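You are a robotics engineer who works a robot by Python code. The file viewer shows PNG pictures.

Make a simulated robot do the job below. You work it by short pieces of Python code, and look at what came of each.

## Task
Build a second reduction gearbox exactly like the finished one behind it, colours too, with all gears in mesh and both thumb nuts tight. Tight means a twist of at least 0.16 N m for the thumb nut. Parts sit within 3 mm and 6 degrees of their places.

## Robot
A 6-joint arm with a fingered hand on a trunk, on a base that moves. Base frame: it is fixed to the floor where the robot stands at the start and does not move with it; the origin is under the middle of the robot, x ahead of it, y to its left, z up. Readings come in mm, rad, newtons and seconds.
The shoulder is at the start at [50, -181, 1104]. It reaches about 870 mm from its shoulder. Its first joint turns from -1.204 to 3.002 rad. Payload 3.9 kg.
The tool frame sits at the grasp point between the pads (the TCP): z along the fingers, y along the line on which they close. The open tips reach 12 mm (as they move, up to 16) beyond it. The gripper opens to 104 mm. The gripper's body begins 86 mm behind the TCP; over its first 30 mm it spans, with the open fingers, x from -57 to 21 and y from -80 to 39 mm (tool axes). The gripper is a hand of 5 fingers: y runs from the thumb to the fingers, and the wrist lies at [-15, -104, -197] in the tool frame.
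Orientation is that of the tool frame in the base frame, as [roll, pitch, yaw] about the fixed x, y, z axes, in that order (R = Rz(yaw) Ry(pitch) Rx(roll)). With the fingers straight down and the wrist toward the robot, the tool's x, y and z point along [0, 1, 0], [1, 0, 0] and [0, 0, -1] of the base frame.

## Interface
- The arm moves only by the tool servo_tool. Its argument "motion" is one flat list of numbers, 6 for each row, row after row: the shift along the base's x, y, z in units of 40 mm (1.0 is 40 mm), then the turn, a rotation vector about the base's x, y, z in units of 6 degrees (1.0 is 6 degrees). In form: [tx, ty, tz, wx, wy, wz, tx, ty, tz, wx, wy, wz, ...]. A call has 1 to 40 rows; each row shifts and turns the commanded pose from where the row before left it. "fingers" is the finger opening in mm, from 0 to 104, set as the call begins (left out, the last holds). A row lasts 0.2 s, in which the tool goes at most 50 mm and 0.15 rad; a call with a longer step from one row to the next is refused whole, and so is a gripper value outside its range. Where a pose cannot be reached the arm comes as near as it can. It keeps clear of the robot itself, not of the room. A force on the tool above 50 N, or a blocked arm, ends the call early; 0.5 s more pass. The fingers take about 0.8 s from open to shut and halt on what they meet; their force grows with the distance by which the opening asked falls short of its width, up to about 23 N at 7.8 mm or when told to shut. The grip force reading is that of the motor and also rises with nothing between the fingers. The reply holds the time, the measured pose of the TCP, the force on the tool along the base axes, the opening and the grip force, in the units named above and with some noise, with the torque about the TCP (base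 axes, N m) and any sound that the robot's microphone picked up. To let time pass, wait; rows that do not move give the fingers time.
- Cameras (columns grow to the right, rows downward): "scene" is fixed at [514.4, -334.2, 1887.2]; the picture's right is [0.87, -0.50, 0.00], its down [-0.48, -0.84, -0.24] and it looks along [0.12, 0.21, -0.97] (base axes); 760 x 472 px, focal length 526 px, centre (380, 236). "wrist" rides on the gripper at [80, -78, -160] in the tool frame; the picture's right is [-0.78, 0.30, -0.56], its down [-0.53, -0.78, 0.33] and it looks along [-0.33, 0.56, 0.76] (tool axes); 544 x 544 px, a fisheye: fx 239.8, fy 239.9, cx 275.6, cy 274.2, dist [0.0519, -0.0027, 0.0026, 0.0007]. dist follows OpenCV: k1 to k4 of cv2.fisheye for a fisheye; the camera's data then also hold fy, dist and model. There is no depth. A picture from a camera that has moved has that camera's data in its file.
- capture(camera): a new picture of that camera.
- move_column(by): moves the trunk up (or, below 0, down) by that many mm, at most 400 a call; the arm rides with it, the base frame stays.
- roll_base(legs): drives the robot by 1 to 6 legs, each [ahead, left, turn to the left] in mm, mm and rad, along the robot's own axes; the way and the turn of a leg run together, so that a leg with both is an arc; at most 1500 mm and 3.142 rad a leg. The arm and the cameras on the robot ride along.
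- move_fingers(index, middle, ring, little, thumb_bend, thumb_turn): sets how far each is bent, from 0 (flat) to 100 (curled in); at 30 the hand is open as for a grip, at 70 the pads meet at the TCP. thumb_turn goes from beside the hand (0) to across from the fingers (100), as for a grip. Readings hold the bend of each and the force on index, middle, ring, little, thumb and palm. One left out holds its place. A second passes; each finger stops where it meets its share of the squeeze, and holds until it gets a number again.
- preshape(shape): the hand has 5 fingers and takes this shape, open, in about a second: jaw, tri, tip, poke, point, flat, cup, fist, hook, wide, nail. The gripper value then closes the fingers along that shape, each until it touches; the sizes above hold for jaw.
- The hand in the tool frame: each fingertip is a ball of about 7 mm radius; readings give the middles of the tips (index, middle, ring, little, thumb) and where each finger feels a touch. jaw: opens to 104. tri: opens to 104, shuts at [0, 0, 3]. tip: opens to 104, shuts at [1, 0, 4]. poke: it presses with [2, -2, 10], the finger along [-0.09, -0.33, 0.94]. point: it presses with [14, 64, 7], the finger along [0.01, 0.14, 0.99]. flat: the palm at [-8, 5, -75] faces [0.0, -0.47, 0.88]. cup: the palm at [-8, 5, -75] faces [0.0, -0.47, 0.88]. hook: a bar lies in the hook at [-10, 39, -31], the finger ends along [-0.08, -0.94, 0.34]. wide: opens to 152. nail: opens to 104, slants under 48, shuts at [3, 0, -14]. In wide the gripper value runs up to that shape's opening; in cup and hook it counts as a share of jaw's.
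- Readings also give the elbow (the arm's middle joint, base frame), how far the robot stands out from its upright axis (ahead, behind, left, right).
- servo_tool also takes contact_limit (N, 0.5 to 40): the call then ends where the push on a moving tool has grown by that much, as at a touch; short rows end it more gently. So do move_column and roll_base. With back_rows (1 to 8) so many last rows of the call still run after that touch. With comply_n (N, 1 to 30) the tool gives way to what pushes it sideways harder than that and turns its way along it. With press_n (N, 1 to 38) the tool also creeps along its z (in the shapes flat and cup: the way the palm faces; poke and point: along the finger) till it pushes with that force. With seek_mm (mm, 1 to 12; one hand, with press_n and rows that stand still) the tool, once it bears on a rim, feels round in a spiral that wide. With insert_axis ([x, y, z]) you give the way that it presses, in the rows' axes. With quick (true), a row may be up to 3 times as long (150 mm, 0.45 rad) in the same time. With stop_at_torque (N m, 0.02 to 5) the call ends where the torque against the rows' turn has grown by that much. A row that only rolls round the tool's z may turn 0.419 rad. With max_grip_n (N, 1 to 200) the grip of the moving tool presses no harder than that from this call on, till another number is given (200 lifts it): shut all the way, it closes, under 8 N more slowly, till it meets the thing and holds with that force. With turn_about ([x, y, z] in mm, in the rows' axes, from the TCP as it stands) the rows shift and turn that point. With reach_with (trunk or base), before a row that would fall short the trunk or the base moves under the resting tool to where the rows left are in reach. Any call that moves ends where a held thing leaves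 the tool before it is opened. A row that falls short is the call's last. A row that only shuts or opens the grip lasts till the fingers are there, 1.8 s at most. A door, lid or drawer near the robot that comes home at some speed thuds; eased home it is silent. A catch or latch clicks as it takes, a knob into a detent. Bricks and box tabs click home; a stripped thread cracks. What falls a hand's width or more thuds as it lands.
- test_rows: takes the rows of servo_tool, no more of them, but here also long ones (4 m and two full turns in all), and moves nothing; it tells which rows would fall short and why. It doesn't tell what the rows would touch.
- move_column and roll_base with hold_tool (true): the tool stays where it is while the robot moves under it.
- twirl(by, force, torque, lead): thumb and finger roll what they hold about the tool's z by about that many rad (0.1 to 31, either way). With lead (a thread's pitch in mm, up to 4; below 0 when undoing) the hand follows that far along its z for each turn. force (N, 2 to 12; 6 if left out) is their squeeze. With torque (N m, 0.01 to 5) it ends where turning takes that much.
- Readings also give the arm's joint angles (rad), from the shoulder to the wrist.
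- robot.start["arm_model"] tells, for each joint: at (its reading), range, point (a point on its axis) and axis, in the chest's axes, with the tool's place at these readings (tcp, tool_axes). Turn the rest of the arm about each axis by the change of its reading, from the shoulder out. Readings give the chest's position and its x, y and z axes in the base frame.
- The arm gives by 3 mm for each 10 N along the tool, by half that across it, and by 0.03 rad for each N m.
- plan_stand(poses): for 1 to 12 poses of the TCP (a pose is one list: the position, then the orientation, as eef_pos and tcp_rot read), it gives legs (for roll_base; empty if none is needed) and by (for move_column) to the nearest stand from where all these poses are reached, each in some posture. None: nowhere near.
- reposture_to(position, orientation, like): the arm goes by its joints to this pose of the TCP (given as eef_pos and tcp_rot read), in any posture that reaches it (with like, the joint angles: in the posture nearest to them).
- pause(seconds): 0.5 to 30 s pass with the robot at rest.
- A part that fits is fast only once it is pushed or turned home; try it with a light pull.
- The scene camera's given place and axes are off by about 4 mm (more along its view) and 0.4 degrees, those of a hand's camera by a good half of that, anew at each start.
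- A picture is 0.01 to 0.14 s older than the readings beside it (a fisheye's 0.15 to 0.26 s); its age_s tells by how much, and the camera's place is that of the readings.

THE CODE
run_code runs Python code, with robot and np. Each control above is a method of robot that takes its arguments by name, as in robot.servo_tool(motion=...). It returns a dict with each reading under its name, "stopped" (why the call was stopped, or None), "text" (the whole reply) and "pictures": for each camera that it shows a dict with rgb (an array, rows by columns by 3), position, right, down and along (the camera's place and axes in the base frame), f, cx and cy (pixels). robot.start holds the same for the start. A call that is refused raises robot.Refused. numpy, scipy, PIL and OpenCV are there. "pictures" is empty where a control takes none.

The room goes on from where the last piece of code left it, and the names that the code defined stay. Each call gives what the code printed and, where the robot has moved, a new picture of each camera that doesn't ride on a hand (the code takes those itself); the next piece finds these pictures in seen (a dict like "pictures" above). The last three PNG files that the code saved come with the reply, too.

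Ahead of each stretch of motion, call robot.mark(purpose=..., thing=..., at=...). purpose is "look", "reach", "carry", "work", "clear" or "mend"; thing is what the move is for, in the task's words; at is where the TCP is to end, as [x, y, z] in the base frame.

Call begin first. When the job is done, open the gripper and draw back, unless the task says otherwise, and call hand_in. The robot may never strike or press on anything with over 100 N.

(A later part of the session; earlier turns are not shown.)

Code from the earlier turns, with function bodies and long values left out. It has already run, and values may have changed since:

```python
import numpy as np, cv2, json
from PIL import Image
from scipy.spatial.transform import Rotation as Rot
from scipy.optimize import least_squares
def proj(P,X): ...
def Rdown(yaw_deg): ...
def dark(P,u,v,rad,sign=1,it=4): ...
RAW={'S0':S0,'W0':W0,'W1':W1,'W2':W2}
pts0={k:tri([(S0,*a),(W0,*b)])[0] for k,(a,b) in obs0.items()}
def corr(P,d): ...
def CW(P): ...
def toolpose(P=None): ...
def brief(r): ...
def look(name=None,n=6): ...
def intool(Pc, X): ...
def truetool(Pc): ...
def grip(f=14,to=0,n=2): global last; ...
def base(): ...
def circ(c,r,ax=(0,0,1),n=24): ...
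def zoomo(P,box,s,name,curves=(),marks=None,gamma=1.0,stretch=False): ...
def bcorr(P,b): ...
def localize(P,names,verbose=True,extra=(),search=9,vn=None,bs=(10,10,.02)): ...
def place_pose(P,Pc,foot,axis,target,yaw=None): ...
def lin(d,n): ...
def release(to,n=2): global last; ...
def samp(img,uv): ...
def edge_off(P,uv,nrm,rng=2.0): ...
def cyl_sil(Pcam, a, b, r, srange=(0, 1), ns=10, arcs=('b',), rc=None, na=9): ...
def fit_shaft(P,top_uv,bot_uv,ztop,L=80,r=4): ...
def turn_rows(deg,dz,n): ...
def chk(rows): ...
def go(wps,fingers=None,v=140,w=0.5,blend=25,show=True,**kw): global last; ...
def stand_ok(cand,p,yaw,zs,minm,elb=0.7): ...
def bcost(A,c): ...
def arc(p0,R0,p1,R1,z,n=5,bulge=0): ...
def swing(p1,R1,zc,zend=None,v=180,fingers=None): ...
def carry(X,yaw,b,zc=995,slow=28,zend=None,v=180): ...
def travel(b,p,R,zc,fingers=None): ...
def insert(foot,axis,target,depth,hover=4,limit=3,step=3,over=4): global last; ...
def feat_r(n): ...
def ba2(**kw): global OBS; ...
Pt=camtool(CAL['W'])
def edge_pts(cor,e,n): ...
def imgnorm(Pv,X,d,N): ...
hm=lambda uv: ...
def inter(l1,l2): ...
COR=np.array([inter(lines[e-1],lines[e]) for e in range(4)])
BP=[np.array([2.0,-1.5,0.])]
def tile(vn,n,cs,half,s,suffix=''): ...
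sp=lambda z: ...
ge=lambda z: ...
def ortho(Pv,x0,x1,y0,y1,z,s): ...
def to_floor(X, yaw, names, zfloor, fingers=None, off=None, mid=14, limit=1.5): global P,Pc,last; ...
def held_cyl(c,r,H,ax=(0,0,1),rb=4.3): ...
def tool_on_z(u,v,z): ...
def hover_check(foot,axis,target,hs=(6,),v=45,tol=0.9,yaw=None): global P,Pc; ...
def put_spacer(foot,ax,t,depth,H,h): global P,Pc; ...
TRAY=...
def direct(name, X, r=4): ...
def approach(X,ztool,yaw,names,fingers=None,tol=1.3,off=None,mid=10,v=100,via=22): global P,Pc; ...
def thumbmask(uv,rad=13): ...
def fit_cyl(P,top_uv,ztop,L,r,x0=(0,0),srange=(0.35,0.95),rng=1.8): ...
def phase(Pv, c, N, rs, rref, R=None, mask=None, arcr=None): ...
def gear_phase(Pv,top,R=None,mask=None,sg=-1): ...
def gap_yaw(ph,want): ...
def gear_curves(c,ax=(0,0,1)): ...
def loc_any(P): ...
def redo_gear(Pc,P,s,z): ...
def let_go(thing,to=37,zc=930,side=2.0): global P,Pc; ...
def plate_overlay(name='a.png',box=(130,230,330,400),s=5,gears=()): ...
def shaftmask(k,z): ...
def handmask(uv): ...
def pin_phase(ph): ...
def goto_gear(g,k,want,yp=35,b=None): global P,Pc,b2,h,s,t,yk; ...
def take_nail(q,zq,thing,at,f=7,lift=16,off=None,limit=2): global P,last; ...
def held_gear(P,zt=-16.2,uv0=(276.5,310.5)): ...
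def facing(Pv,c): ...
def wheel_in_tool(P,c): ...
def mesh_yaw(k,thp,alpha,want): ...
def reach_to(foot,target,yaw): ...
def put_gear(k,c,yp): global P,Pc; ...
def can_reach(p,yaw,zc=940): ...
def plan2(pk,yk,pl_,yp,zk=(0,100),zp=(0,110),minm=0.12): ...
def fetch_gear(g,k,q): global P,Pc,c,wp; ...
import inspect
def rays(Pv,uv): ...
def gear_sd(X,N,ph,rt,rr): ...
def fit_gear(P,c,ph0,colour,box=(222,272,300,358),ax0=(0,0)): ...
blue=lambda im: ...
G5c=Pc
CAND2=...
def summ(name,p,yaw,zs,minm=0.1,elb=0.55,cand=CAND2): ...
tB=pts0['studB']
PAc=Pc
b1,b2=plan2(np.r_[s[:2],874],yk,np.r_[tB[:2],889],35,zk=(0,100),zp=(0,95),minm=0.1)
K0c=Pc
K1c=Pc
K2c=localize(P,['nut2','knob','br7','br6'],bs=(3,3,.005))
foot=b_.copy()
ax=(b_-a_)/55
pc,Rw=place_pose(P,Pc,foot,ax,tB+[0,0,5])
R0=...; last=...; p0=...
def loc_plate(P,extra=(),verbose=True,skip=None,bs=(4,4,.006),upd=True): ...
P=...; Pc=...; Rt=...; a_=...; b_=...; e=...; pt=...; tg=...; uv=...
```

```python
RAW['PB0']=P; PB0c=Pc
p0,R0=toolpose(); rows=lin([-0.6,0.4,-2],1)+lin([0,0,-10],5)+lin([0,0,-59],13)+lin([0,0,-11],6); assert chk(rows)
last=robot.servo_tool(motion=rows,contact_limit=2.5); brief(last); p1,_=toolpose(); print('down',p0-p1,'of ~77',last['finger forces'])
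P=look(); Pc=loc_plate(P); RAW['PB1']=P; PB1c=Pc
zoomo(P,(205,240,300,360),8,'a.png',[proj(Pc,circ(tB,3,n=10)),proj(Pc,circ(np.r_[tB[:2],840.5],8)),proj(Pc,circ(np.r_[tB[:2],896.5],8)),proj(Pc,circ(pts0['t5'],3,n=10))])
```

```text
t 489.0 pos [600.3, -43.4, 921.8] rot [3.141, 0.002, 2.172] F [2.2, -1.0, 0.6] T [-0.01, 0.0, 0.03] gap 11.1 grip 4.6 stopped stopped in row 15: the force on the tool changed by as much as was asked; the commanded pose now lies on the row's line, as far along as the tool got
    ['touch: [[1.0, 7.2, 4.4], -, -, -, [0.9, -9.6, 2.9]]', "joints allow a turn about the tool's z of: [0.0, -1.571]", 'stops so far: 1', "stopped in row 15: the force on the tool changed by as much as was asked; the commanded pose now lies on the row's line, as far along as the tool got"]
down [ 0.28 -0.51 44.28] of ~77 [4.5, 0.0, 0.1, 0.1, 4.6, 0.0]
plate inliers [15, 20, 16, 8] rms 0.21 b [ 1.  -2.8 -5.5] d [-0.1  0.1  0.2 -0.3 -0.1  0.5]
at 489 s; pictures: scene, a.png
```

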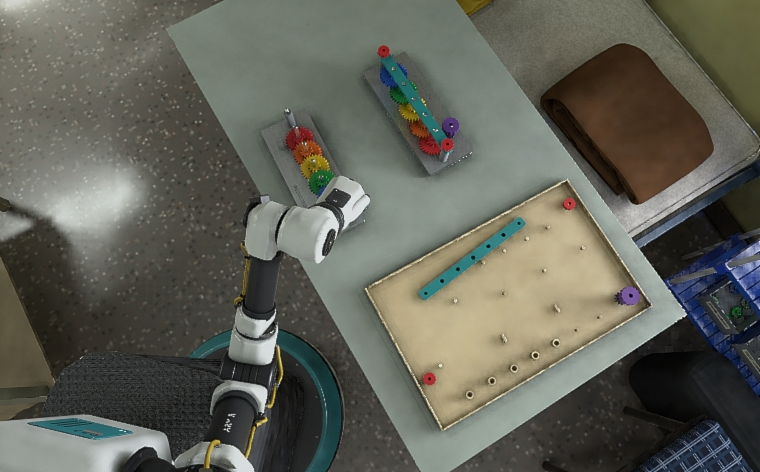

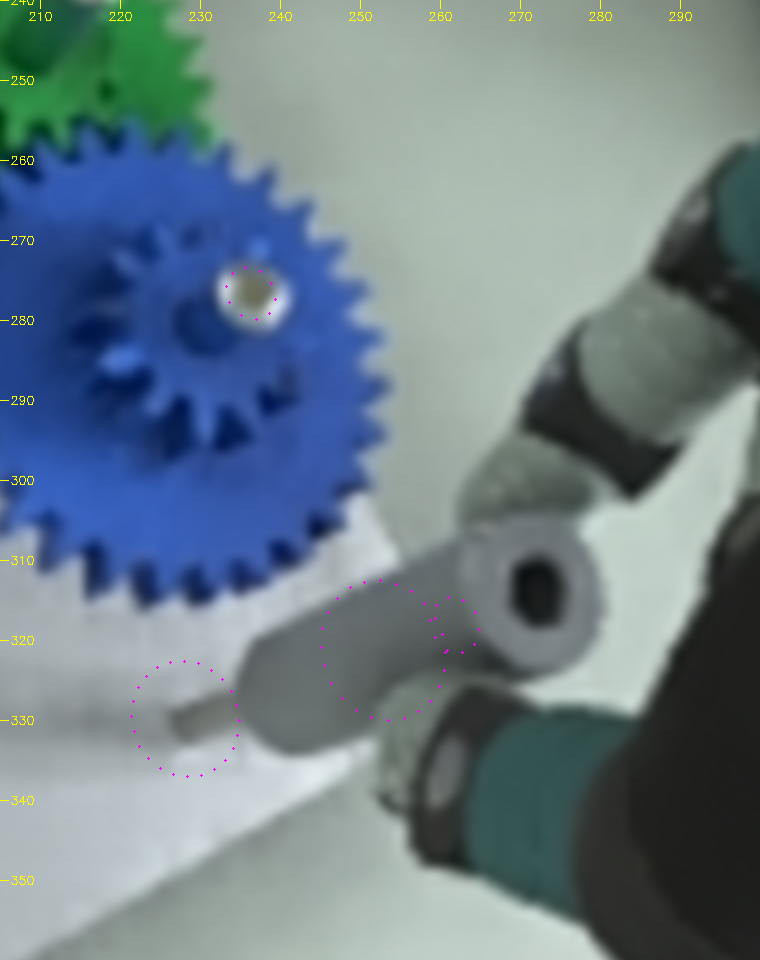

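```python
p0,R0=toolpose(); rows=lin([1.6,-0.6,-5],2)+lin([0,0,-21],5)+lin([0,0,-11],6); assert chk(rows)
last=robot.servo_tool(motion=rows,contact_limit=3.5); brief(last); p1,_=toolpose(); print('down',p0-p1,'of ~33',last['finger forces'])
P=look(); Pc=loc_plate(P); RAW['PB2']=P; PB2c=Pc
zoomo(P,(205,240,300,360),8,'a.png',[proj(Pc,circ(tB,3,n=10)),proj(Pc,circ(np.r_[tB[:2],840.5],8)),proj(Pc,circ(np.r_[tB[:2],896.5],8)),proj(Pc,circ(pts0['t5'],3,n=10))])
```

```text
t 492.3 pos [601.1, -42.5, 888.3] rot [-3.14, 0.0, 2.183] F [0.0, -2.5, 2.4] T [-0.02, 0.0, 0.01] gap 8.9 grip 7.4 stopped stopped in row 13: the force on the tool changed by as much as was asked; the commanded pose now lies on the row's line, as far along as the tool got
    ['touch: [[1.3, 6.5, 4.0], -, -, -, [0.7, -9.7, 3.2]]', "joints allow a turn about the tool's z of: [0.0, -1.745]", 'stops so far: 1', "stopped in row 13: the force on the tool changed by as much as was asked; the commanded pose now lies on the row's line, as far along as the tool got"]
down [-0.7   0.17 33.21] of ~33 [6.3, 0.1, 0.1, 0.0, 8.0, 0.0]
plate inliers [14, 16, 9, 2] rms 0.24 b [  1.9  -3.3 -15. ] d [-0.5  0.3  0.7 -1.8  0.5  0.2]
at 492 s; pictures: scene, a.png
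```

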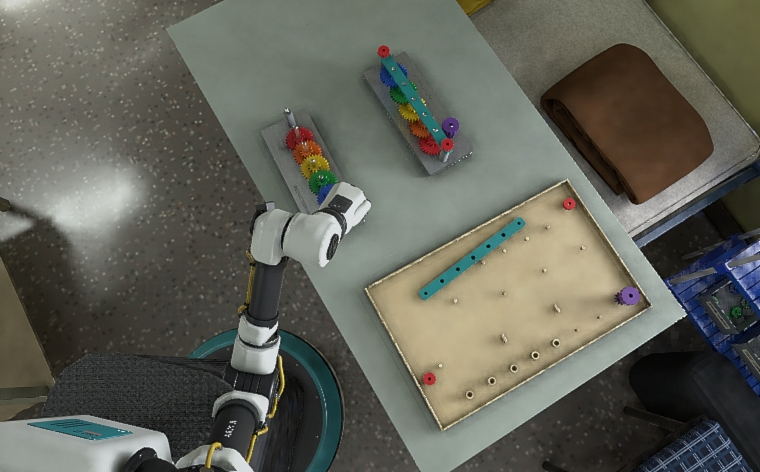

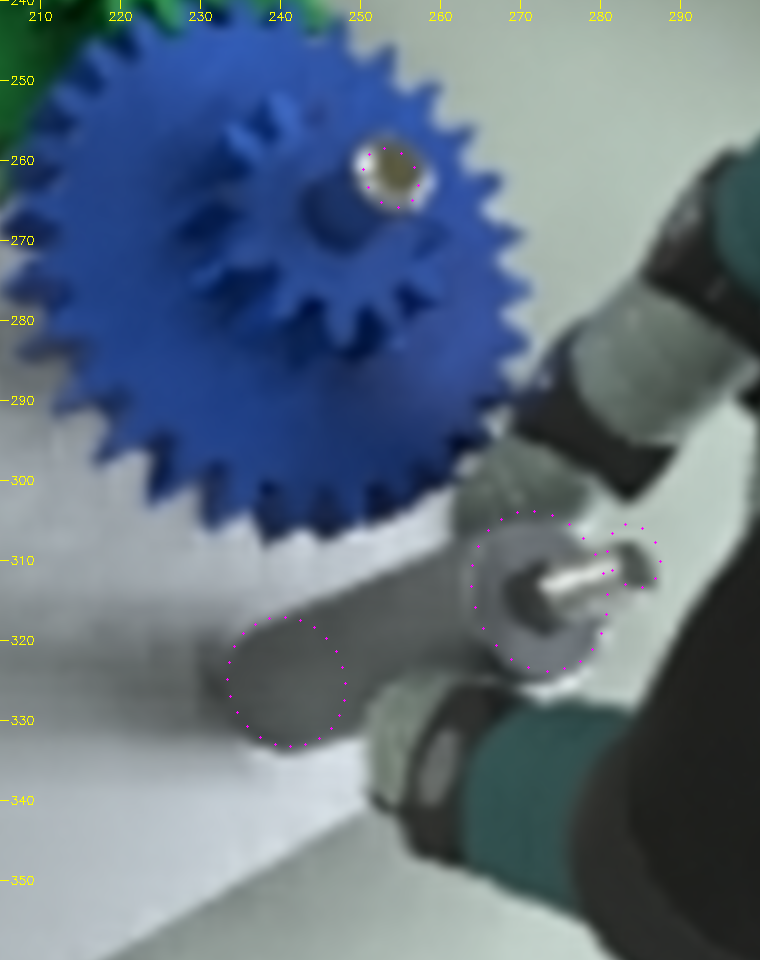

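```python
p0,R0=toolpose(); robot.mark(purpose='clear',thing='pillar',at=[float(p0[0]),float(p0[1]),945.]); release(30)
p0,R0=toolpose(); go([(np.r_[p0[:2],945],R0)],v=110)
BP[0]=np.array([1.,-1.9,-0.001]); P=look(n=10); Pc=loc_plate(P); RAW['PB3']=P; PB3c=Pc
zoomo(P,(130,130,300,370),4,'a.png',[proj(Pc,circ(tB,3,n=10)),proj(Pc,circ(np.r_[tB[:2],840.5],8)),proj(Pc,circ(np.r_[tB[:2],896.5],8))]+[proj(Pc,circ(pts0['t%d'%j],3,n=10)) for j in range(1,6)])
s=pts0['knob']
os_=[]
for Pv,Pr in ((K0c,RAW['K0']),(K1c,RAW['K1']),(K2c,RAW['K2'])):
    u,v=proj(Pv,s-[0,0,20])[0].round().astype(int)
    os_.append(zoomo(Pr,(u-30,v-30,u+30,v+30),9,None,[proj(Pv,circ(s,17)),proj(Pv,circ(s-[0,0,12],17)),proj(Pv,circ(np.r_[s[:2],823.7],14)),proj(Pv,circ(np.r_[s[:2],831.7],14))],gamma=0.6))
Image.fromarray(np.hstack(os_)).save('b.png')
```

```text
t 493.8 pos [599.5, -44.2, 888.0] rot [-3.14, 0.0, 2.183] F [-1.5, -4.2, 1.8] T [0.02, 0.01, 0.0] gap 33.3 grip 0.0 stopped None
    ['mean force: [-1.17, -2.23, 1.36]', 'touch: [[3.9, 25.4, 5.1], -, -, -, -]', "joints allow a turn about the tool's z of: [0.0, -1.745]", 'stops so far: 1']
t 495.2 pos [600.8, -43.6, 945.3] rot [-3.139, 0.0, 2.183] F [-0.1, -0.1, 0.4] T [0.02, 0.0, 0.02] gap 29.8 grip 0.0 stopped None
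    ["joints allow a turn about the tool's z of: [0.0, -1.571]", 'stops so far: 1']
plate inliers [16, 29, 18, 18] rms 0.15 b [ 2.  -3.3 -1.3] d [-0.2  0.1  0.3 -0.4 -0.1 -0.1]
at 495 s; pictures: scene, a.png, b.png
```

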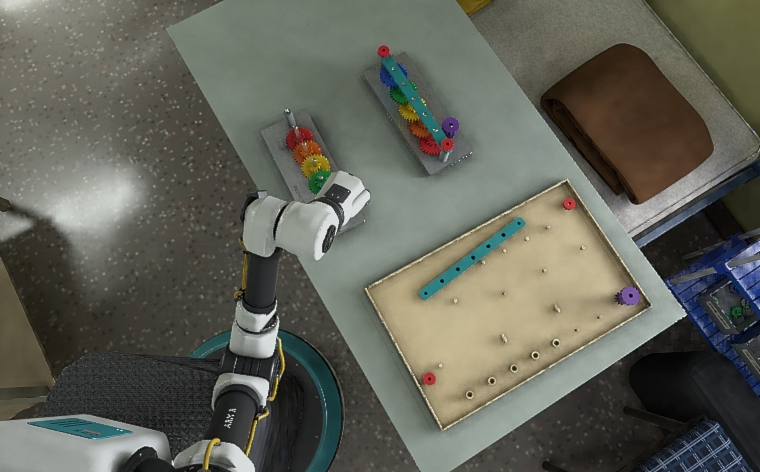

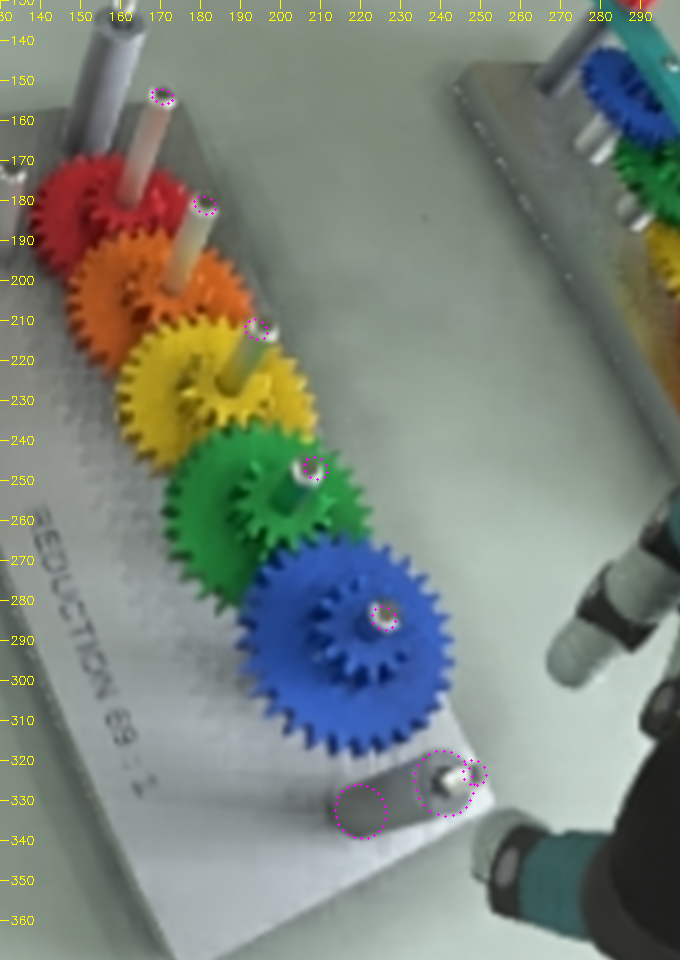

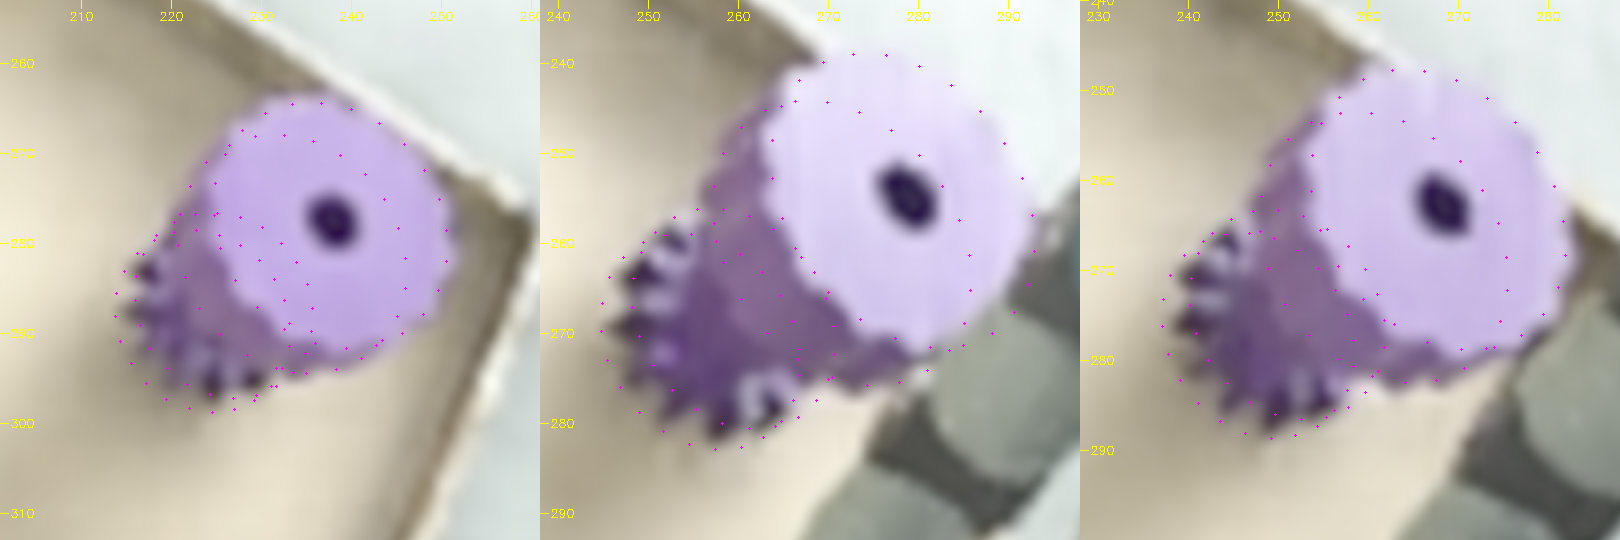

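```python
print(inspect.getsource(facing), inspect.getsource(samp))
s=pts0['knob']
def unwrap(Pv,c,rs,n=720):
    th=np.linspace(0,2*np.pi,n,endpoint=False); e=np.c_[np.cos(th),np.sin(th),0*th]
    return np.array([samp(Pv['rgb'].astype(float),proj(Pv,c+r_*e)) for r_ in rs])
ims=[]
for Pv in (K0c,K1c,K2c):
    ims.append(unwrap(Pv,s,np.arange(12,22,0.125)))
for Pv in (K0c,K1c,K2c):
    ims.append(unwrap(Pv,np.r_[s[:2],824],np.arange(8,18,0.125)))
    print([np.round(phase(Pv,np.r_[s[:2],z],12,(11.5,12.5),9,arcr=(facing(Pv,s),50))[:2],2).tolist() for z in (824,831.7)],facing(Pv,s))
o=np.clip((np.vstack(ims)/255)**0.6*255,0,255).astype(np.uint8); o=cv2.resize(o,None,fx=2,fy=2)
for a in range(0,360,30): cv2.putText(o,str(a),(a*4,12),0,0.45,(255,255,0),1); o[:,a*4]=(255,255,0)
Image.fromarray(o).save('a.png')
```

```text
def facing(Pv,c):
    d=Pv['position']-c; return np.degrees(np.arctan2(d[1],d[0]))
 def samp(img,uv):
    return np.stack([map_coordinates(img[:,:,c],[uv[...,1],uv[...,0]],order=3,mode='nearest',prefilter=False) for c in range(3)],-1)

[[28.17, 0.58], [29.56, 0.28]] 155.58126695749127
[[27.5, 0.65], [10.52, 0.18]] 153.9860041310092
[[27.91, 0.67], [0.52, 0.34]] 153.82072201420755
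at 495 s; pictures: a.png
```

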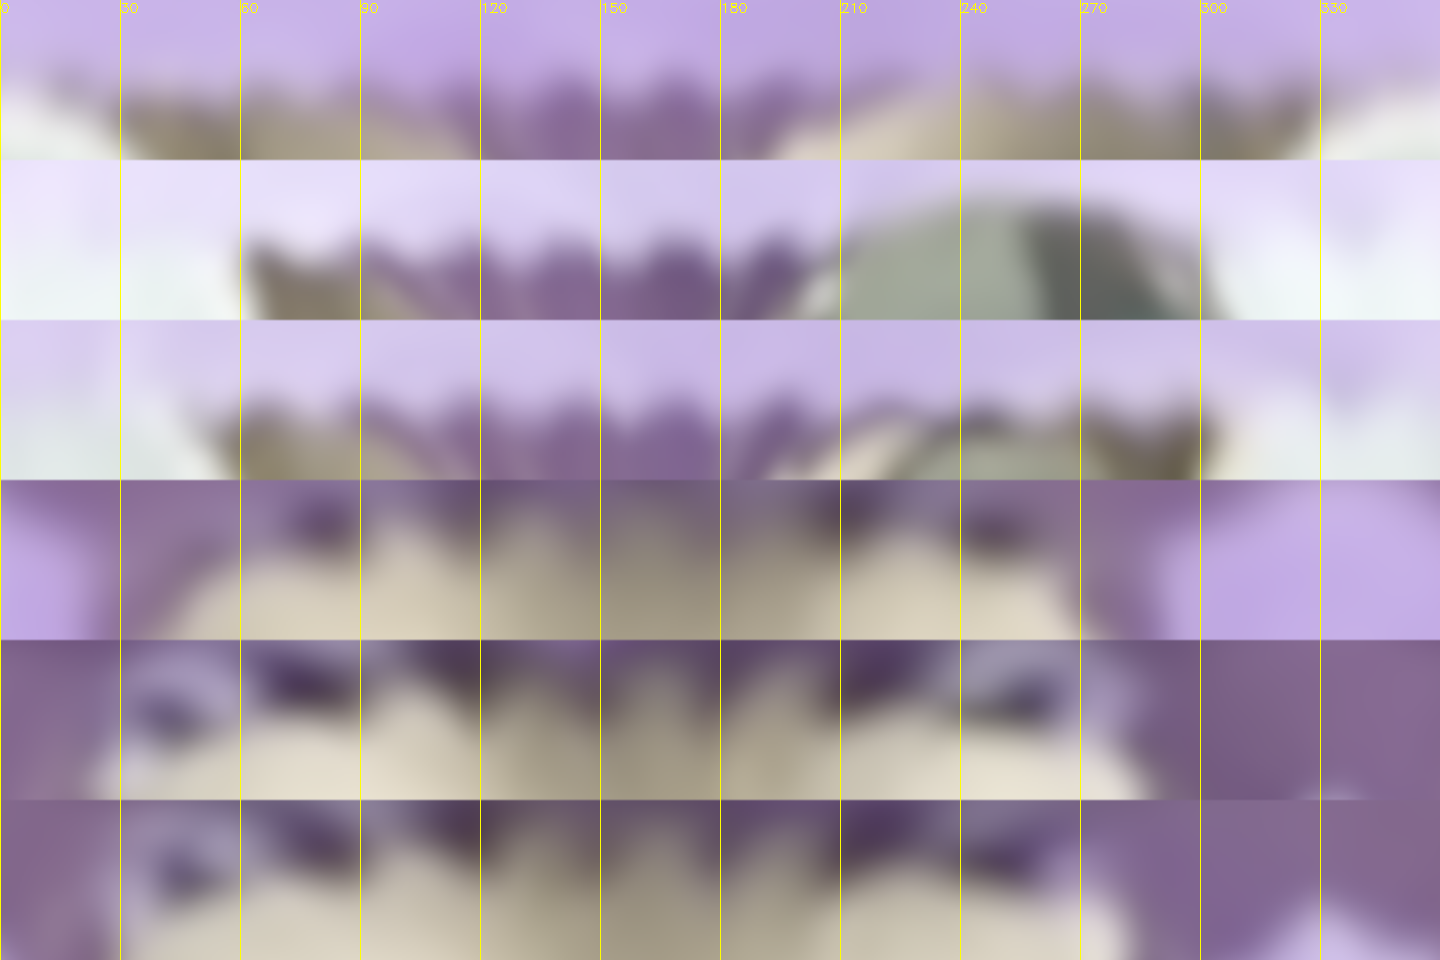

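```python
s=pts0['knob']; yk=-10.7; po=pts0['post']; c0=base(); print(c0)
cand=CAND2[(CAND2[:,0]>=130)&(CAND2[:,1]>=-330)&(CAND2[:,1]<=-150)&(CAND2[:,2]>0.6)&(CAND2[:,2]<1.2)]
ok,mm,Q,el=stand_ok(cand,[s[0],s[1],867],yk,(80,0),0.1,0.55)
for i in np.where(ok)[0][np.argsort(bcost(cand[ok],c0))][:12]: print(cand[i].round(2),Q[i].round(2),el[i].round())
cand2=CAND2[(CAND2[:,1]>=-250)&(CAND2[:,2]>0.3)&(CAND2[:,2]<1.2)]
ok2=stand_ok(cand2,[po[0],po[1],884],72,(0,80),0.15)[0]; o3,mm,Q,el=stand_ok(cand2,[po[0],po[1],884],100,(80,0),0.15); ok2&=o3; print(ok2.sum())
for i in np.where(ok2)[0][np.argsort(bcost(cand2[ok2],np.array([160,-270,0.84])))][:12]: print(cand2[i].round(2),Q[i].round(2),el[i].round())
```

```text
[ 102.7  -273.5     0.84]
[ 153.   -290.      0.84] [ 0.79  0.83  0.56  0.31 -0.92  0.45] [ 600. -431. 1089.]
[ 153.   -310.      0.84] [ 0.8   0.8   0.58  0.27 -0.94  0.48] [ 599. -441. 1086.]
[ 170.   -270.      0.84] [ 0.55  0.91  0.81  0.45 -0.99  0.55] [ 597. -459. 1071.]
[ 170.   -290.      0.84] [ 0.57  0.88  0.83  0.4  -1.01  0.57] [ 597. -468. 1066.]
[ 170.   -250.      0.84] [ 0.53  0.95  0.79  0.5  -0.96  0.52] [ 597. -448. 1076.]
[ 153.   -270.      0.89] [ 0.63  0.94  0.64  0.46 -0.92  0.47] [ 598. -434. 1087.]
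[ 153.   -290.      0.89] [ 0.64  0.91  0.67  0.41 -0.94  0.51] [ 598. -446. 1082.]
[ 153.   -330.      0.84] [ 0.82  0.77  0.58  0.22 -0.95  0.51] [ 599. -450. 1084.]
[ 170.   -310.      0.84] [ 0.6   0.85  0.83  0.34 -1.03  0.59] [ 598. -476. 1062.]
[ 153.   -250.      0.89] [ 0.63  0.97  0.6   0.5  -0.89  0.42] [ 600. -419. 1093.]
[ 170.   -230.      0.84] [ 0.52  0.97  0.76  0.54 -0.93  0.48] [ 598. -435. 1081.]
[ 153.   -310.      0.89] [ 0.66  0.88  0.68  0.37 -0.96  0.54] [ 598. -456. 1079.]
543
[  68.   -190.      0.84] [ 0.7  -0.01  1.4   0.48 -1.62 -0.77] [ 366. -124.  991.]
[  85.   -250.      0.94] [ 0.75 -0.    1.31  0.45 -1.54 -0.71] [ 383. -148. 1001.]
[  68.   -230.      0.89] [ 0.77 -0.01  1.28  0.47 -1.55 -0.75] [ 373. -138. 1005.]
[  51.   -210.      0.84] [ 0.79 -0.01  1.24  0.48 -1.56 -0.8 ] [ 363. -129. 1012.]
[ 119.   -230.      0.99] [ 0.6   0.02  1.57  0.45 -1.62 -0.62] [ 399. -148.  968.]
[ 102.   -210.      0.94] [ 0.62  0.02  1.54  0.47 -1.63 -0.66] [ 388. -139.  971.]
[ 102.   -250.      0.99] [ 0.68  0.03  1.43  0.45 -1.57 -0.65] [ 394. -153.  985.]
[  85.   -230.      0.94] [ 0.7   0.03  1.4   0.47 -1.58 -0.69] [ 384. -143.  989.]
[  85.   -190.      0.89] [ 0.63  0.02  1.51  0.5  -1.64 -0.71] [ 377. -130.  975.]
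[  34.   -230.      0.84] [ 0.9  -0.01  1.05  0.49 -1.48 -0.84] [ 360. -133. 1038.]
[  68.   -210.      0.89] [ 0.72  0.02  1.37  0.49 -1.59 -0.74] [ 373. -134.  993.]
[  51.   -250.      0.89] [ 0.87 -0.    1.1   0.47 -1.48 -0.79] [ 370. -143. 1030.]
at 495 s; pictures: none, as the robot has not moved
```

```python
b1=(166.,-268.,0.84); b2=(92.,-215.,0.94)
robot.mark(purpose='reach',thing='purple knob',at=[float(s[0]),float(s[1]),866.])
travel(b1,np.r_[s[:2],930],Rdown(yk),945,fingers=47)
P=look(); Pc=localize(P,TRAY); print(intool(Pc,s))
zoomo(P,(190,250,330,390),6,'b.png',[proj(Pc,circ(s,17))],marks=proj(Pt,np.array(last['fingertips'])[[0,4]]))
print([np.round(phase(Pc,np.r_[s[:2],z],12,(11.5,12.5),9,arcr=(facing(Pc,s),50))[:2],2).tolist() for z in (824,)], phase(Pc,s,14,(16.6,17.2),12))
```

```text
t 500.3 pos [952.1, -467.3, 946.8] rot [3.14, 0.0, 1.379] F [-0.3, -0.3, 0.9] T [0.04, -0.01, 0.0] gap 45.0 grip 0.1 stopped None
    ["joints allow a turn about the tool's z of: [0.698, -0.698]", 'stops so far: 1']
t 501.9 pos [1017.7, -460.9, 945.9] rot [3.14, 0.0, 1.379] F [-0.2, -1.3, -0.3] T [0.0, -0.02, 0.0] gap 44.8 grip 0.0 stopped None
    ['stops so far: 1']
   base [167.8, -267.0, 0.839] want (166.0, -268.0, 0.84)
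loc ['nut2', 'knob'] rms 0.03 b [ 1.3 -0.9  0.3] d [-0.5  0.3  0.9 -0.7  0.4 -0.7] []
[[ 0.37 -3.19 76.47]]
[[26.73, 0.67]] (np.float64(1.9752936773457628), np.float64(0.6777395414181535), np.float64(1.0))
at 502 s; pictures: scene, b.png
```

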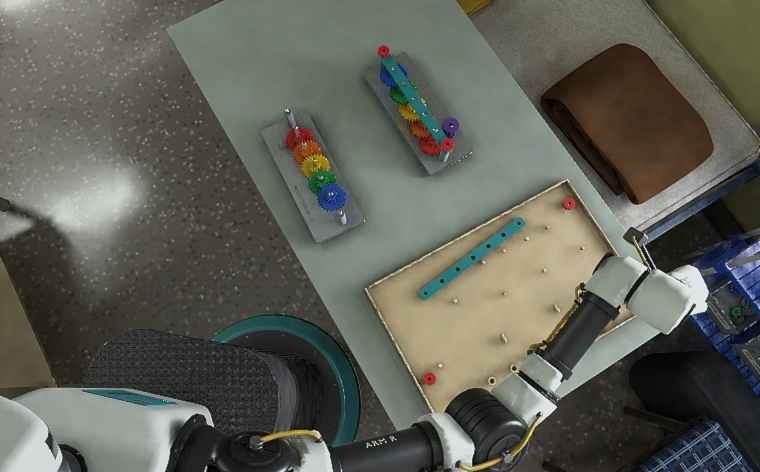

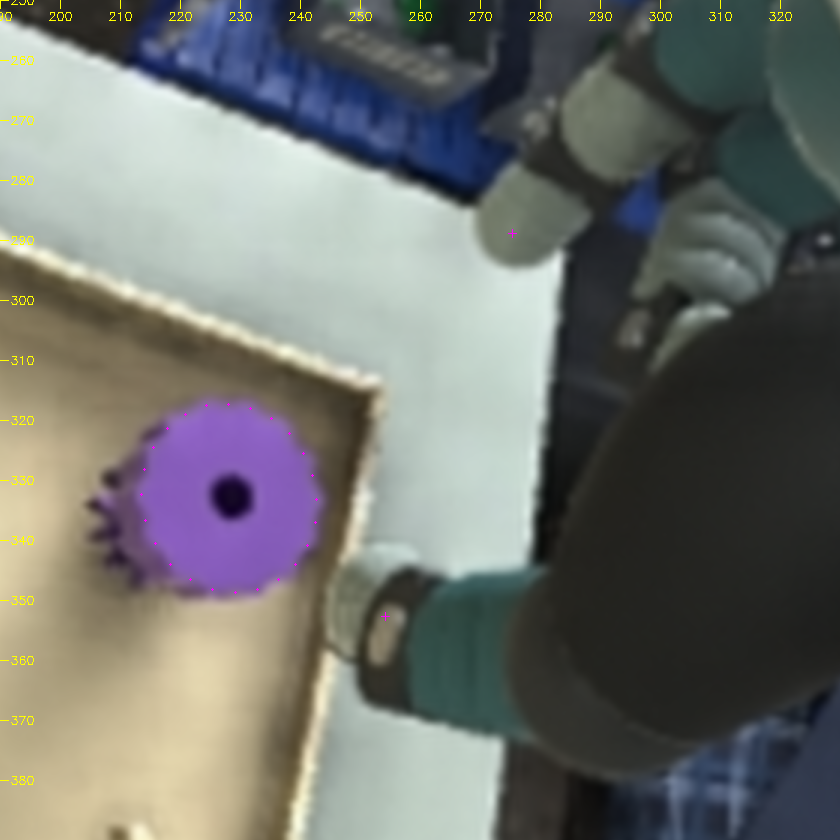

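```python
q=approach(s,-1.5,yk,TRAY,mid=16,tol=1.2); qd=direct('knob',s,4.1); print(qd); RAW['K3']=P; K3c=Pc
print([np.round(phase(Pc,np.r_[s[:2],z],12,(11.5,12.5),9,arcr=(facing(Pc,s),50))[:2],2).tolist() for z in (824,)], phase(Pc,s,14,(16.6,17.2),12,mask=hm))
zoomo(P,(215,265,315,365),9,'a.png',[proj(Pc,circ(s,17)),proj(Pc,circ(s-[0,0,12],17)),proj(Pc,circ(np.r_[s[:2],823.7],13.5))],marks=proj(Pt,np.array(last['fingertips'])[[0,4]]),gamma=0.7); print(last['fingertips'])
```

```text
loc ['nut2', 'knob'] rms 0.01 b [-0.4 -0.1 -0.1] d [ 0.3 -0.1 -0.7  0.5 -0.5  0.4] []
mid, in tool [ 1.13  3.73 16.66]
loc ['nut2', 'knob'] rms 0.01 b [ 0.5  0.4 -1. ] d [-0.4  0.1  0.5 -0.7  0.2  0.4] []
in tool [ 0.72  1.77 -1.62] F [0.3, 0.5, 0.0] [0.0, 0.0, 0.0, 0.0, 0.0, 0.0]
bore px off [-0. -0.]
[ 0.85  1.78 -1.62]
[[28.75, 0.79]] (np.float64(3.627517865879175), np.float64(0.20920409622506733), np.float64(0.29910714285714285))
[[0.5, 29.7, 4.2], [-9.3, -4.1, -46.2], [-24.9, -7.4, -55.3], [-35.9, -8.5, -61.9], [-0.4, -30.8, 2.8]]
at 505 s; pictures: scene, a.png
```

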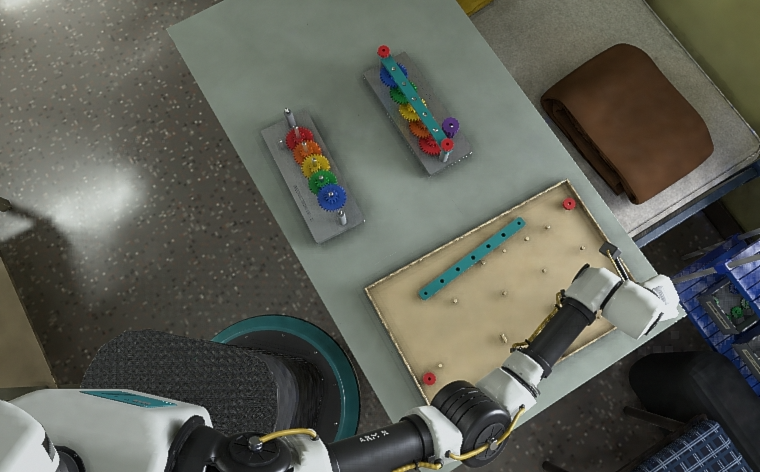

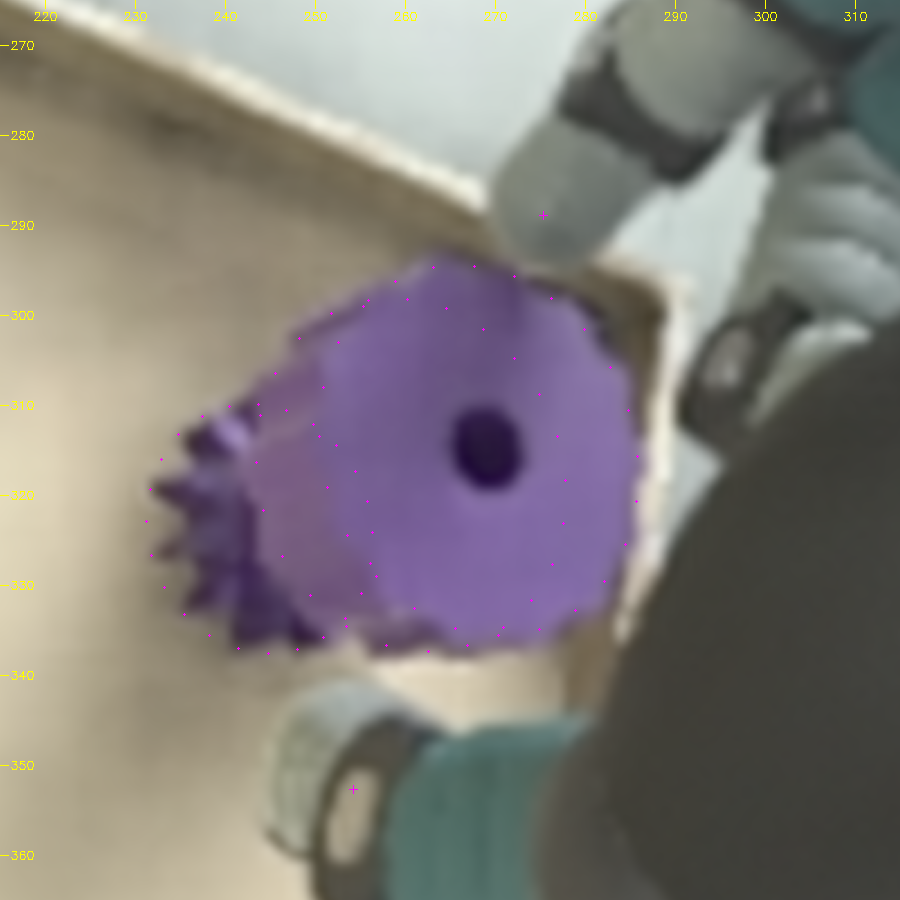

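```python
def fit_knob(P,top,ph0,ax0=(0,0),box=(224,296,256,345),show='b.png',colour=None,zr=(36.3,43.7)):
    # pinion silhouette of the held knob: tilt about its top centre and tooth phase, in the tool frame
    uu,vv=np.meshgrid(np.arange(box[0],box[2]),np.arange(box[1],box[3])); uv=np.c_[uu.ravel(),vv.ravel()].astype(float); D=rays(Pt,uv); o=np.array(Pt['position'])
    im=P['rgb'][box[1]:box[3],box[0]:box[2]].reshape(-1,3); m=colour(im)
    def sd(x):
        R=Rot.from_rotvec([-x[1],x[0],0]).as_matrix(); oo=(o-top)@R; dd=D@R; s_=[]; hd=[]
        for z in np.linspace(*zr,7):
            X=oo+dd*((z-oo[2])/dd[:,2])[:,None]; s_.append(gear_sd(X,12,x[2],13.6,9.6))
        for z in (0,7,14):
            X=oo+dd*((z-oo[2])/dd[:,2])[:,None]; hd.append(np.hypot(X[:,0],X[:,1])-17)
        return np.min(s_,0),np.min(hd,0),R
    x=np.r_[ax0,ph0]; s0,h0,_=sd(x); use=(np.abs(s0)<5)&(h0>1.5)&~((uv[:,0]>243)&(uv[:,1]>337))
    f=lambda x:(1/(1+np.exp(sd(x)[0]/0.5))-m)[use]
    s_=min([least_squares(f,x+[0,0,d],x_scale=[.01,.01,1],loss='soft_l1',f_scale=0.3) for d in (0,-10,10)],key=lambda s:s.cost); s1,h1,R=sd(s_.x)
    print('knob tilt',np.degrees(s_.x[:2]).round(1),'phase %.1f'%(s_.x[2]%30),'rms %.3f'%np.sqrt((s_.fun**2).mean()),'foot',(top+44*R[:,2]).round(2))
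    sh=uu.shape; mod=1/(1+np.exp(s1/0.5))
    if show: Image.fromarray(cv2.resize((np.hstack([m.reshape(sh),mod.reshape(sh),(use*0.3+0.7*np.abs(mod-m)).reshape(sh)])*255).astype(np.uint8),None,fx=10,fy=10)).save(show)
    return top+44*R[:,2],R[:,2],s_.x[2]%30
def darkish(im):
    g=im[:,1]; lo=np.percentile(g,6); hi=np.percentile(g,70); return np.clip((hi*0.92-g)/(hi*0.92-lo*1.5),0,1)
grip(7,n=4)
robot.mark(purpose='carry',thing='purple knob',at=[float(po[0]),float(po[1]),883.])
p0,R0=toolpose(); go([(p0+[0,0,24],R0)],v=40); print(last['fingertips'],last['finger forces'])
P=look(n=10); uv=dark(P,269,315,4.6); uv=dark(P,*uv,4.6); top=tool_on_z(*uv,-1.6); print(top)
foot,ax,be=fit_knob(P,top,(-10.7+90-28)%30,colour=darkish)
zoomo(P,(215,265,315,365),9,'a.png',held_cyl(top,17,14,ax)+[proj(Pt,circ(foot,13.6,ax))],gamma=0.7)
```

```text
t 506.6 pos [1014.9, -461.3, 865.8] rot [-3.138, 0.0, 1.38] F [0.3, -0.1, 0.8] T [0.01, 0.01, 0.01] gap 29.6 grip 7.1 stopped None
    ['mean force: [0.09, 0.09, 0.04]', 'touch: [[0.1, 16.5, 3.9], -, -, -, [-0.4, -18.7, 3.1]]', "joints allow a turn about the tool's z of: [0.524, -0.524]", 'stops so far: 1']
   tips [-0.4, 19.7, 3.6] [0.0, -25.5, 3.1] [6.5, 0.0, 0.1, 0.1, 6.3, 0.0] [0.09, 0.09, 0.04]
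t 507.9 pos [1013.1, -461.7, 890.6] rot [-3.138, 0.0, 1.38] F [0.2, -0.7, -0.3] T [0.04, -0.03, -0.02] gap 29.5 grip 6.8 stopped None
    ['touch: [[-0.2, 15.9, 4.4], -, -, -, [-0.4, -18.6, 3.0]]', "joints allow a turn about the tool's z of: [0.698, -0.698]", 'stops so far: 1']
[[-0.4, 19.7, 3.6], [-7.0, -1.2, -58.6], [-24.8, -3.6, -65.8], [-36.6, -4.5, -70.4], [0.0, -25.5, 3.1]] [6.2, 0.0, 0.1, 0.1, 6.4, 0.1]
[ 0.06  0.28 -1.6 ]
knob tilt [0.1 1.3] phase 20.0 rms 0.131 foot [ 0.13  1.28 42.39]
at 508 s; pictures: scene, b.png, a.png
```

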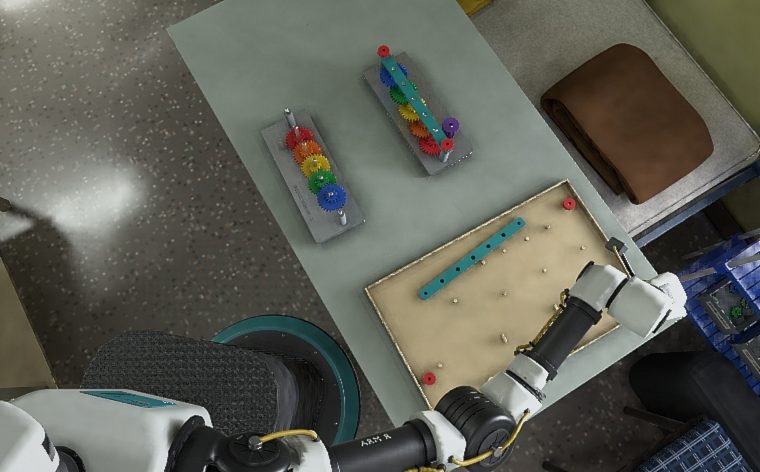

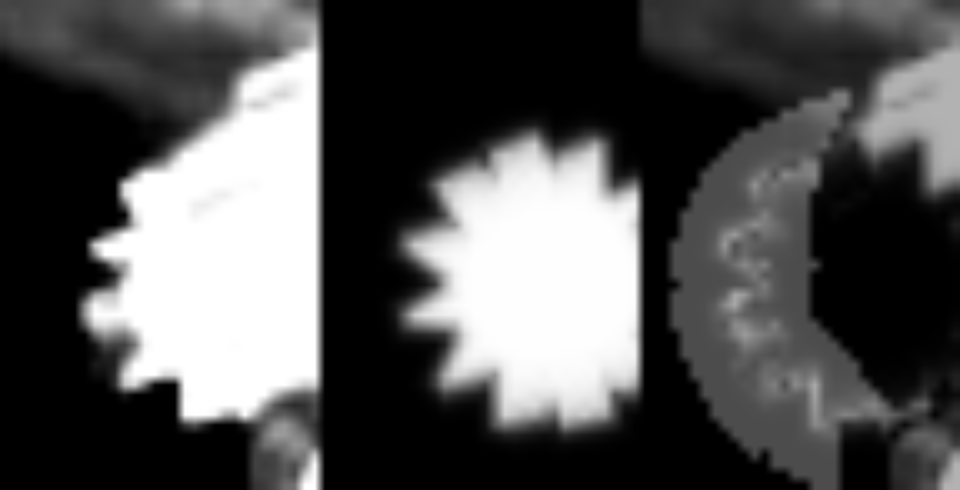

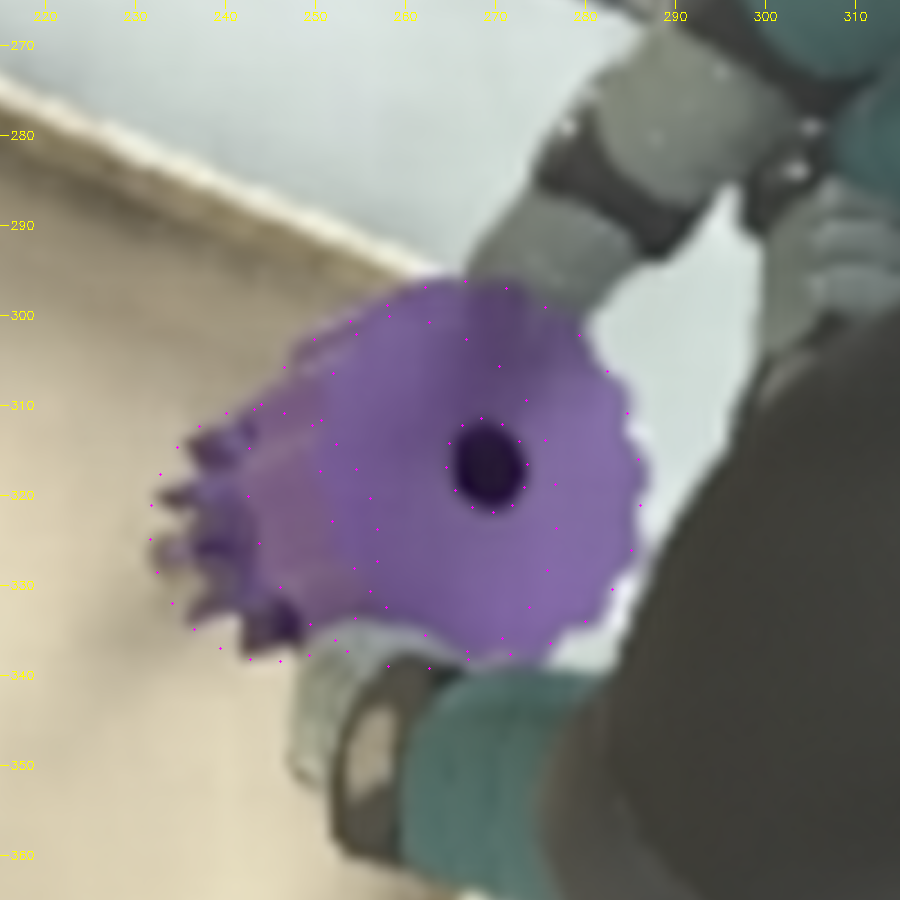

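```python
TRAY.remove('knob')
def knob_yaw(thw,be,want):
    d=pts0['h1']-po; phi=np.degrees(np.arctan2(d[1],d[0])); pw=360/28
    thp=phi+((phi+180+pw/2-thw)%pw)*28/12; y=thp-90+be
    return want+(y-want+15)%30-15
yp=knob_yaw(10.5,20.5,85); print(yp)
carry(po,yp,b2,zc=975,slow=0,v=150)
print(last['fingertips'],last['finger forces'],last['joint angles'])
BP[0]=np.array([1.5,-2.,0.])
P=look(n=10); Pc=loc_plate(P); uv=dark(P,*uv,4.6); uv=dark(P,*uv,4.6); top=tool_on_z(*uv,-1.6); print(top)
foot,ax,be=fit_knob(P,top,20,colour=darkish)
print(np.round(gear_phase(Pc,pts0['h1']+[0,0,17.5],mask=shaftmask(1,858)),2).tolist())
zoomo(P,(150,220,330,400),5.5,'a.png',held_cyl(top,17,14,ax)+[proj(Pt,circ(foot,13.6,ax))]+[proj(Pc,circ(pts0[n],3,n=10)) for n in ('studA','post','t1','t2','t3')],marks=Pc['edges'],gamma=0.8)
```

```text
94.07599247457247
t 515.4 pos [681.9, 57.4, 975.5] rot [3.134, -0.003, 3.113] F [-0.9, 0.2, 0.7] T [0.01, 0.02, 0.01] gap 30.1 grip 7.1 stopped None
    ['touch: [[1.1, 15.8, 4.2], -, -, -, [-0.3, -20.0, 3.1]]', "joints allow a turn about the tool's z of: [0.873, -0.698]", 'stops so far: 1']
t 517.2 pos [572.8, 160.4, 974.6] rot [3.135, -0.003, -3.069] F [0.3, -1.0, 0.2] T [0.01, 0.01, -0.02] gap 30.1 grip 6.9 stopped None
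    ['touch: [[1.0, 15.9, 3.9], -, -, -, [0.1, -19.2, 3.4]]', 'stops so far: 1']
   base [95.5, -214.9, 0.938] want (92.0, -215.0, 0.94)
[[1.1, 20.2, 4.1], [-7.0, -1.2, -58.6], [-24.8, -3.6, -65.8], [-36.6, -4.5, -70.4], [1.4, -25.1, 3.2]] [6.3, 0.0, 0.0, 0.0, 6.2, 0.0] [0.749, 0.014, 0.0, 1.639, 0.429, -1.799, -0.492]
plate inliers [8, 37, 5, 23] rms 0.18 b [ 1.3 -1.6 -3.7] d [ 0.  -0.  -0.  -0.2  0.3  0.2]
[ 0.34  0.38 -1.6 ]
knob tilt [  3.4 -12.9] phase 8.6 rms 0.349 foot [ 2.96 -9.47 41.2 ]
[[19.87, 0.29, 0.05], [9.19, 0.14, 0.67]]
at 517 s; pictures: scene, b.png, a.png
```

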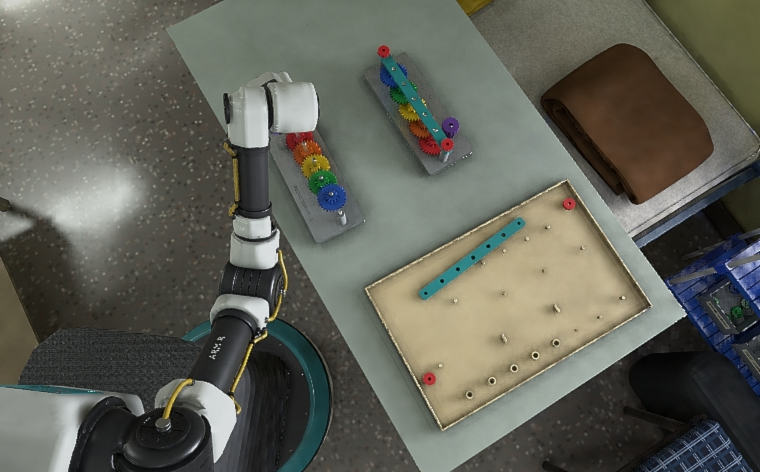

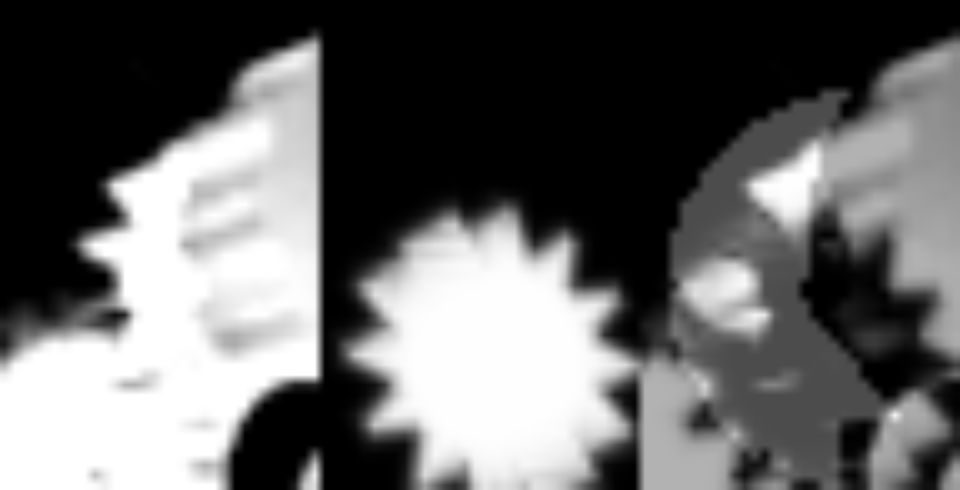

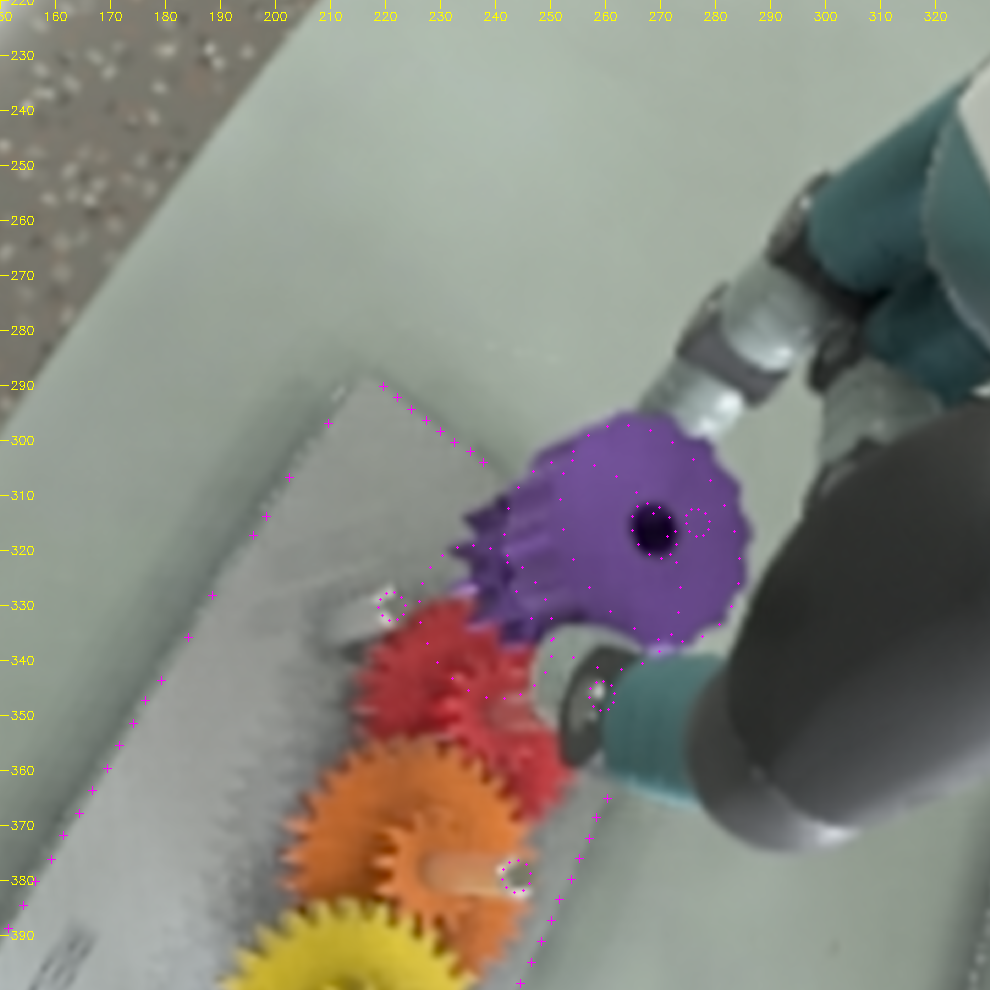

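```python
def purple(im):
    d=darkish(im); redness=np.clip((im[:,0]-im[:,2]+5)/70,0,1); return d*(1-redness)
P=look(n=14); Pc=loc_plate(P)
foot,ax,be=fit_knob(P,top,20,colour=purple)
for Pv in (Pc,PAc,G5c):
    print([np.round(phase(Pv,pts0['h1']+[0,0,z],28,(27.5,28.5),23,arcr=(185,35))[:2],2).tolist() for z in (0.5,4,7.7)])
o=np.vstack([unwrap(Pv,pts0['h1']+[0,0,7.7],np.arange(22,33,0.125),1440)[480:960] if False else unwrap(Pv,pts0['h1']+[0,0,7.7],np.arange(22,33,0.125),1440)[:,400:1000] for Pv in (Pc,PAc)])
o=cv2.resize(np.clip(o,0,255).astype(np.uint8),None,fx=2.5,fy=2.5)
for kk in range(28):
    a=10.5+kk*360/28
    if 100<a<250: o[:,int((a-100)*10)]=(255,255,0); cv2.putText(o,'%.0f'%a,(int((a-100)*10),12),0,0.45,(255,255,0),1)
Image.fromarray(o).save('a.png')
```

```text
plate inliers [8, 37, 5, 23] rms 0.18 b [ 1.3 -1.6 -4.1] d [-0.  -0.   0.  -0.1  0.2  0.2]
knob tilt [0.6 1.4] phase 18.3 rms 0.123 foot [ 0.81  1.43 42.38]
[[8.47, 0.29], [8.71, 0.41], [9.9, 0.51]]
[[12.19, 0.05], [10.45, 0.41], [8.92, 0.49]]
[[1.29, 0.14], [5.41, 0.53], [9.03, 0.77]]
at 517 s; pictures: b.png, a.png
```

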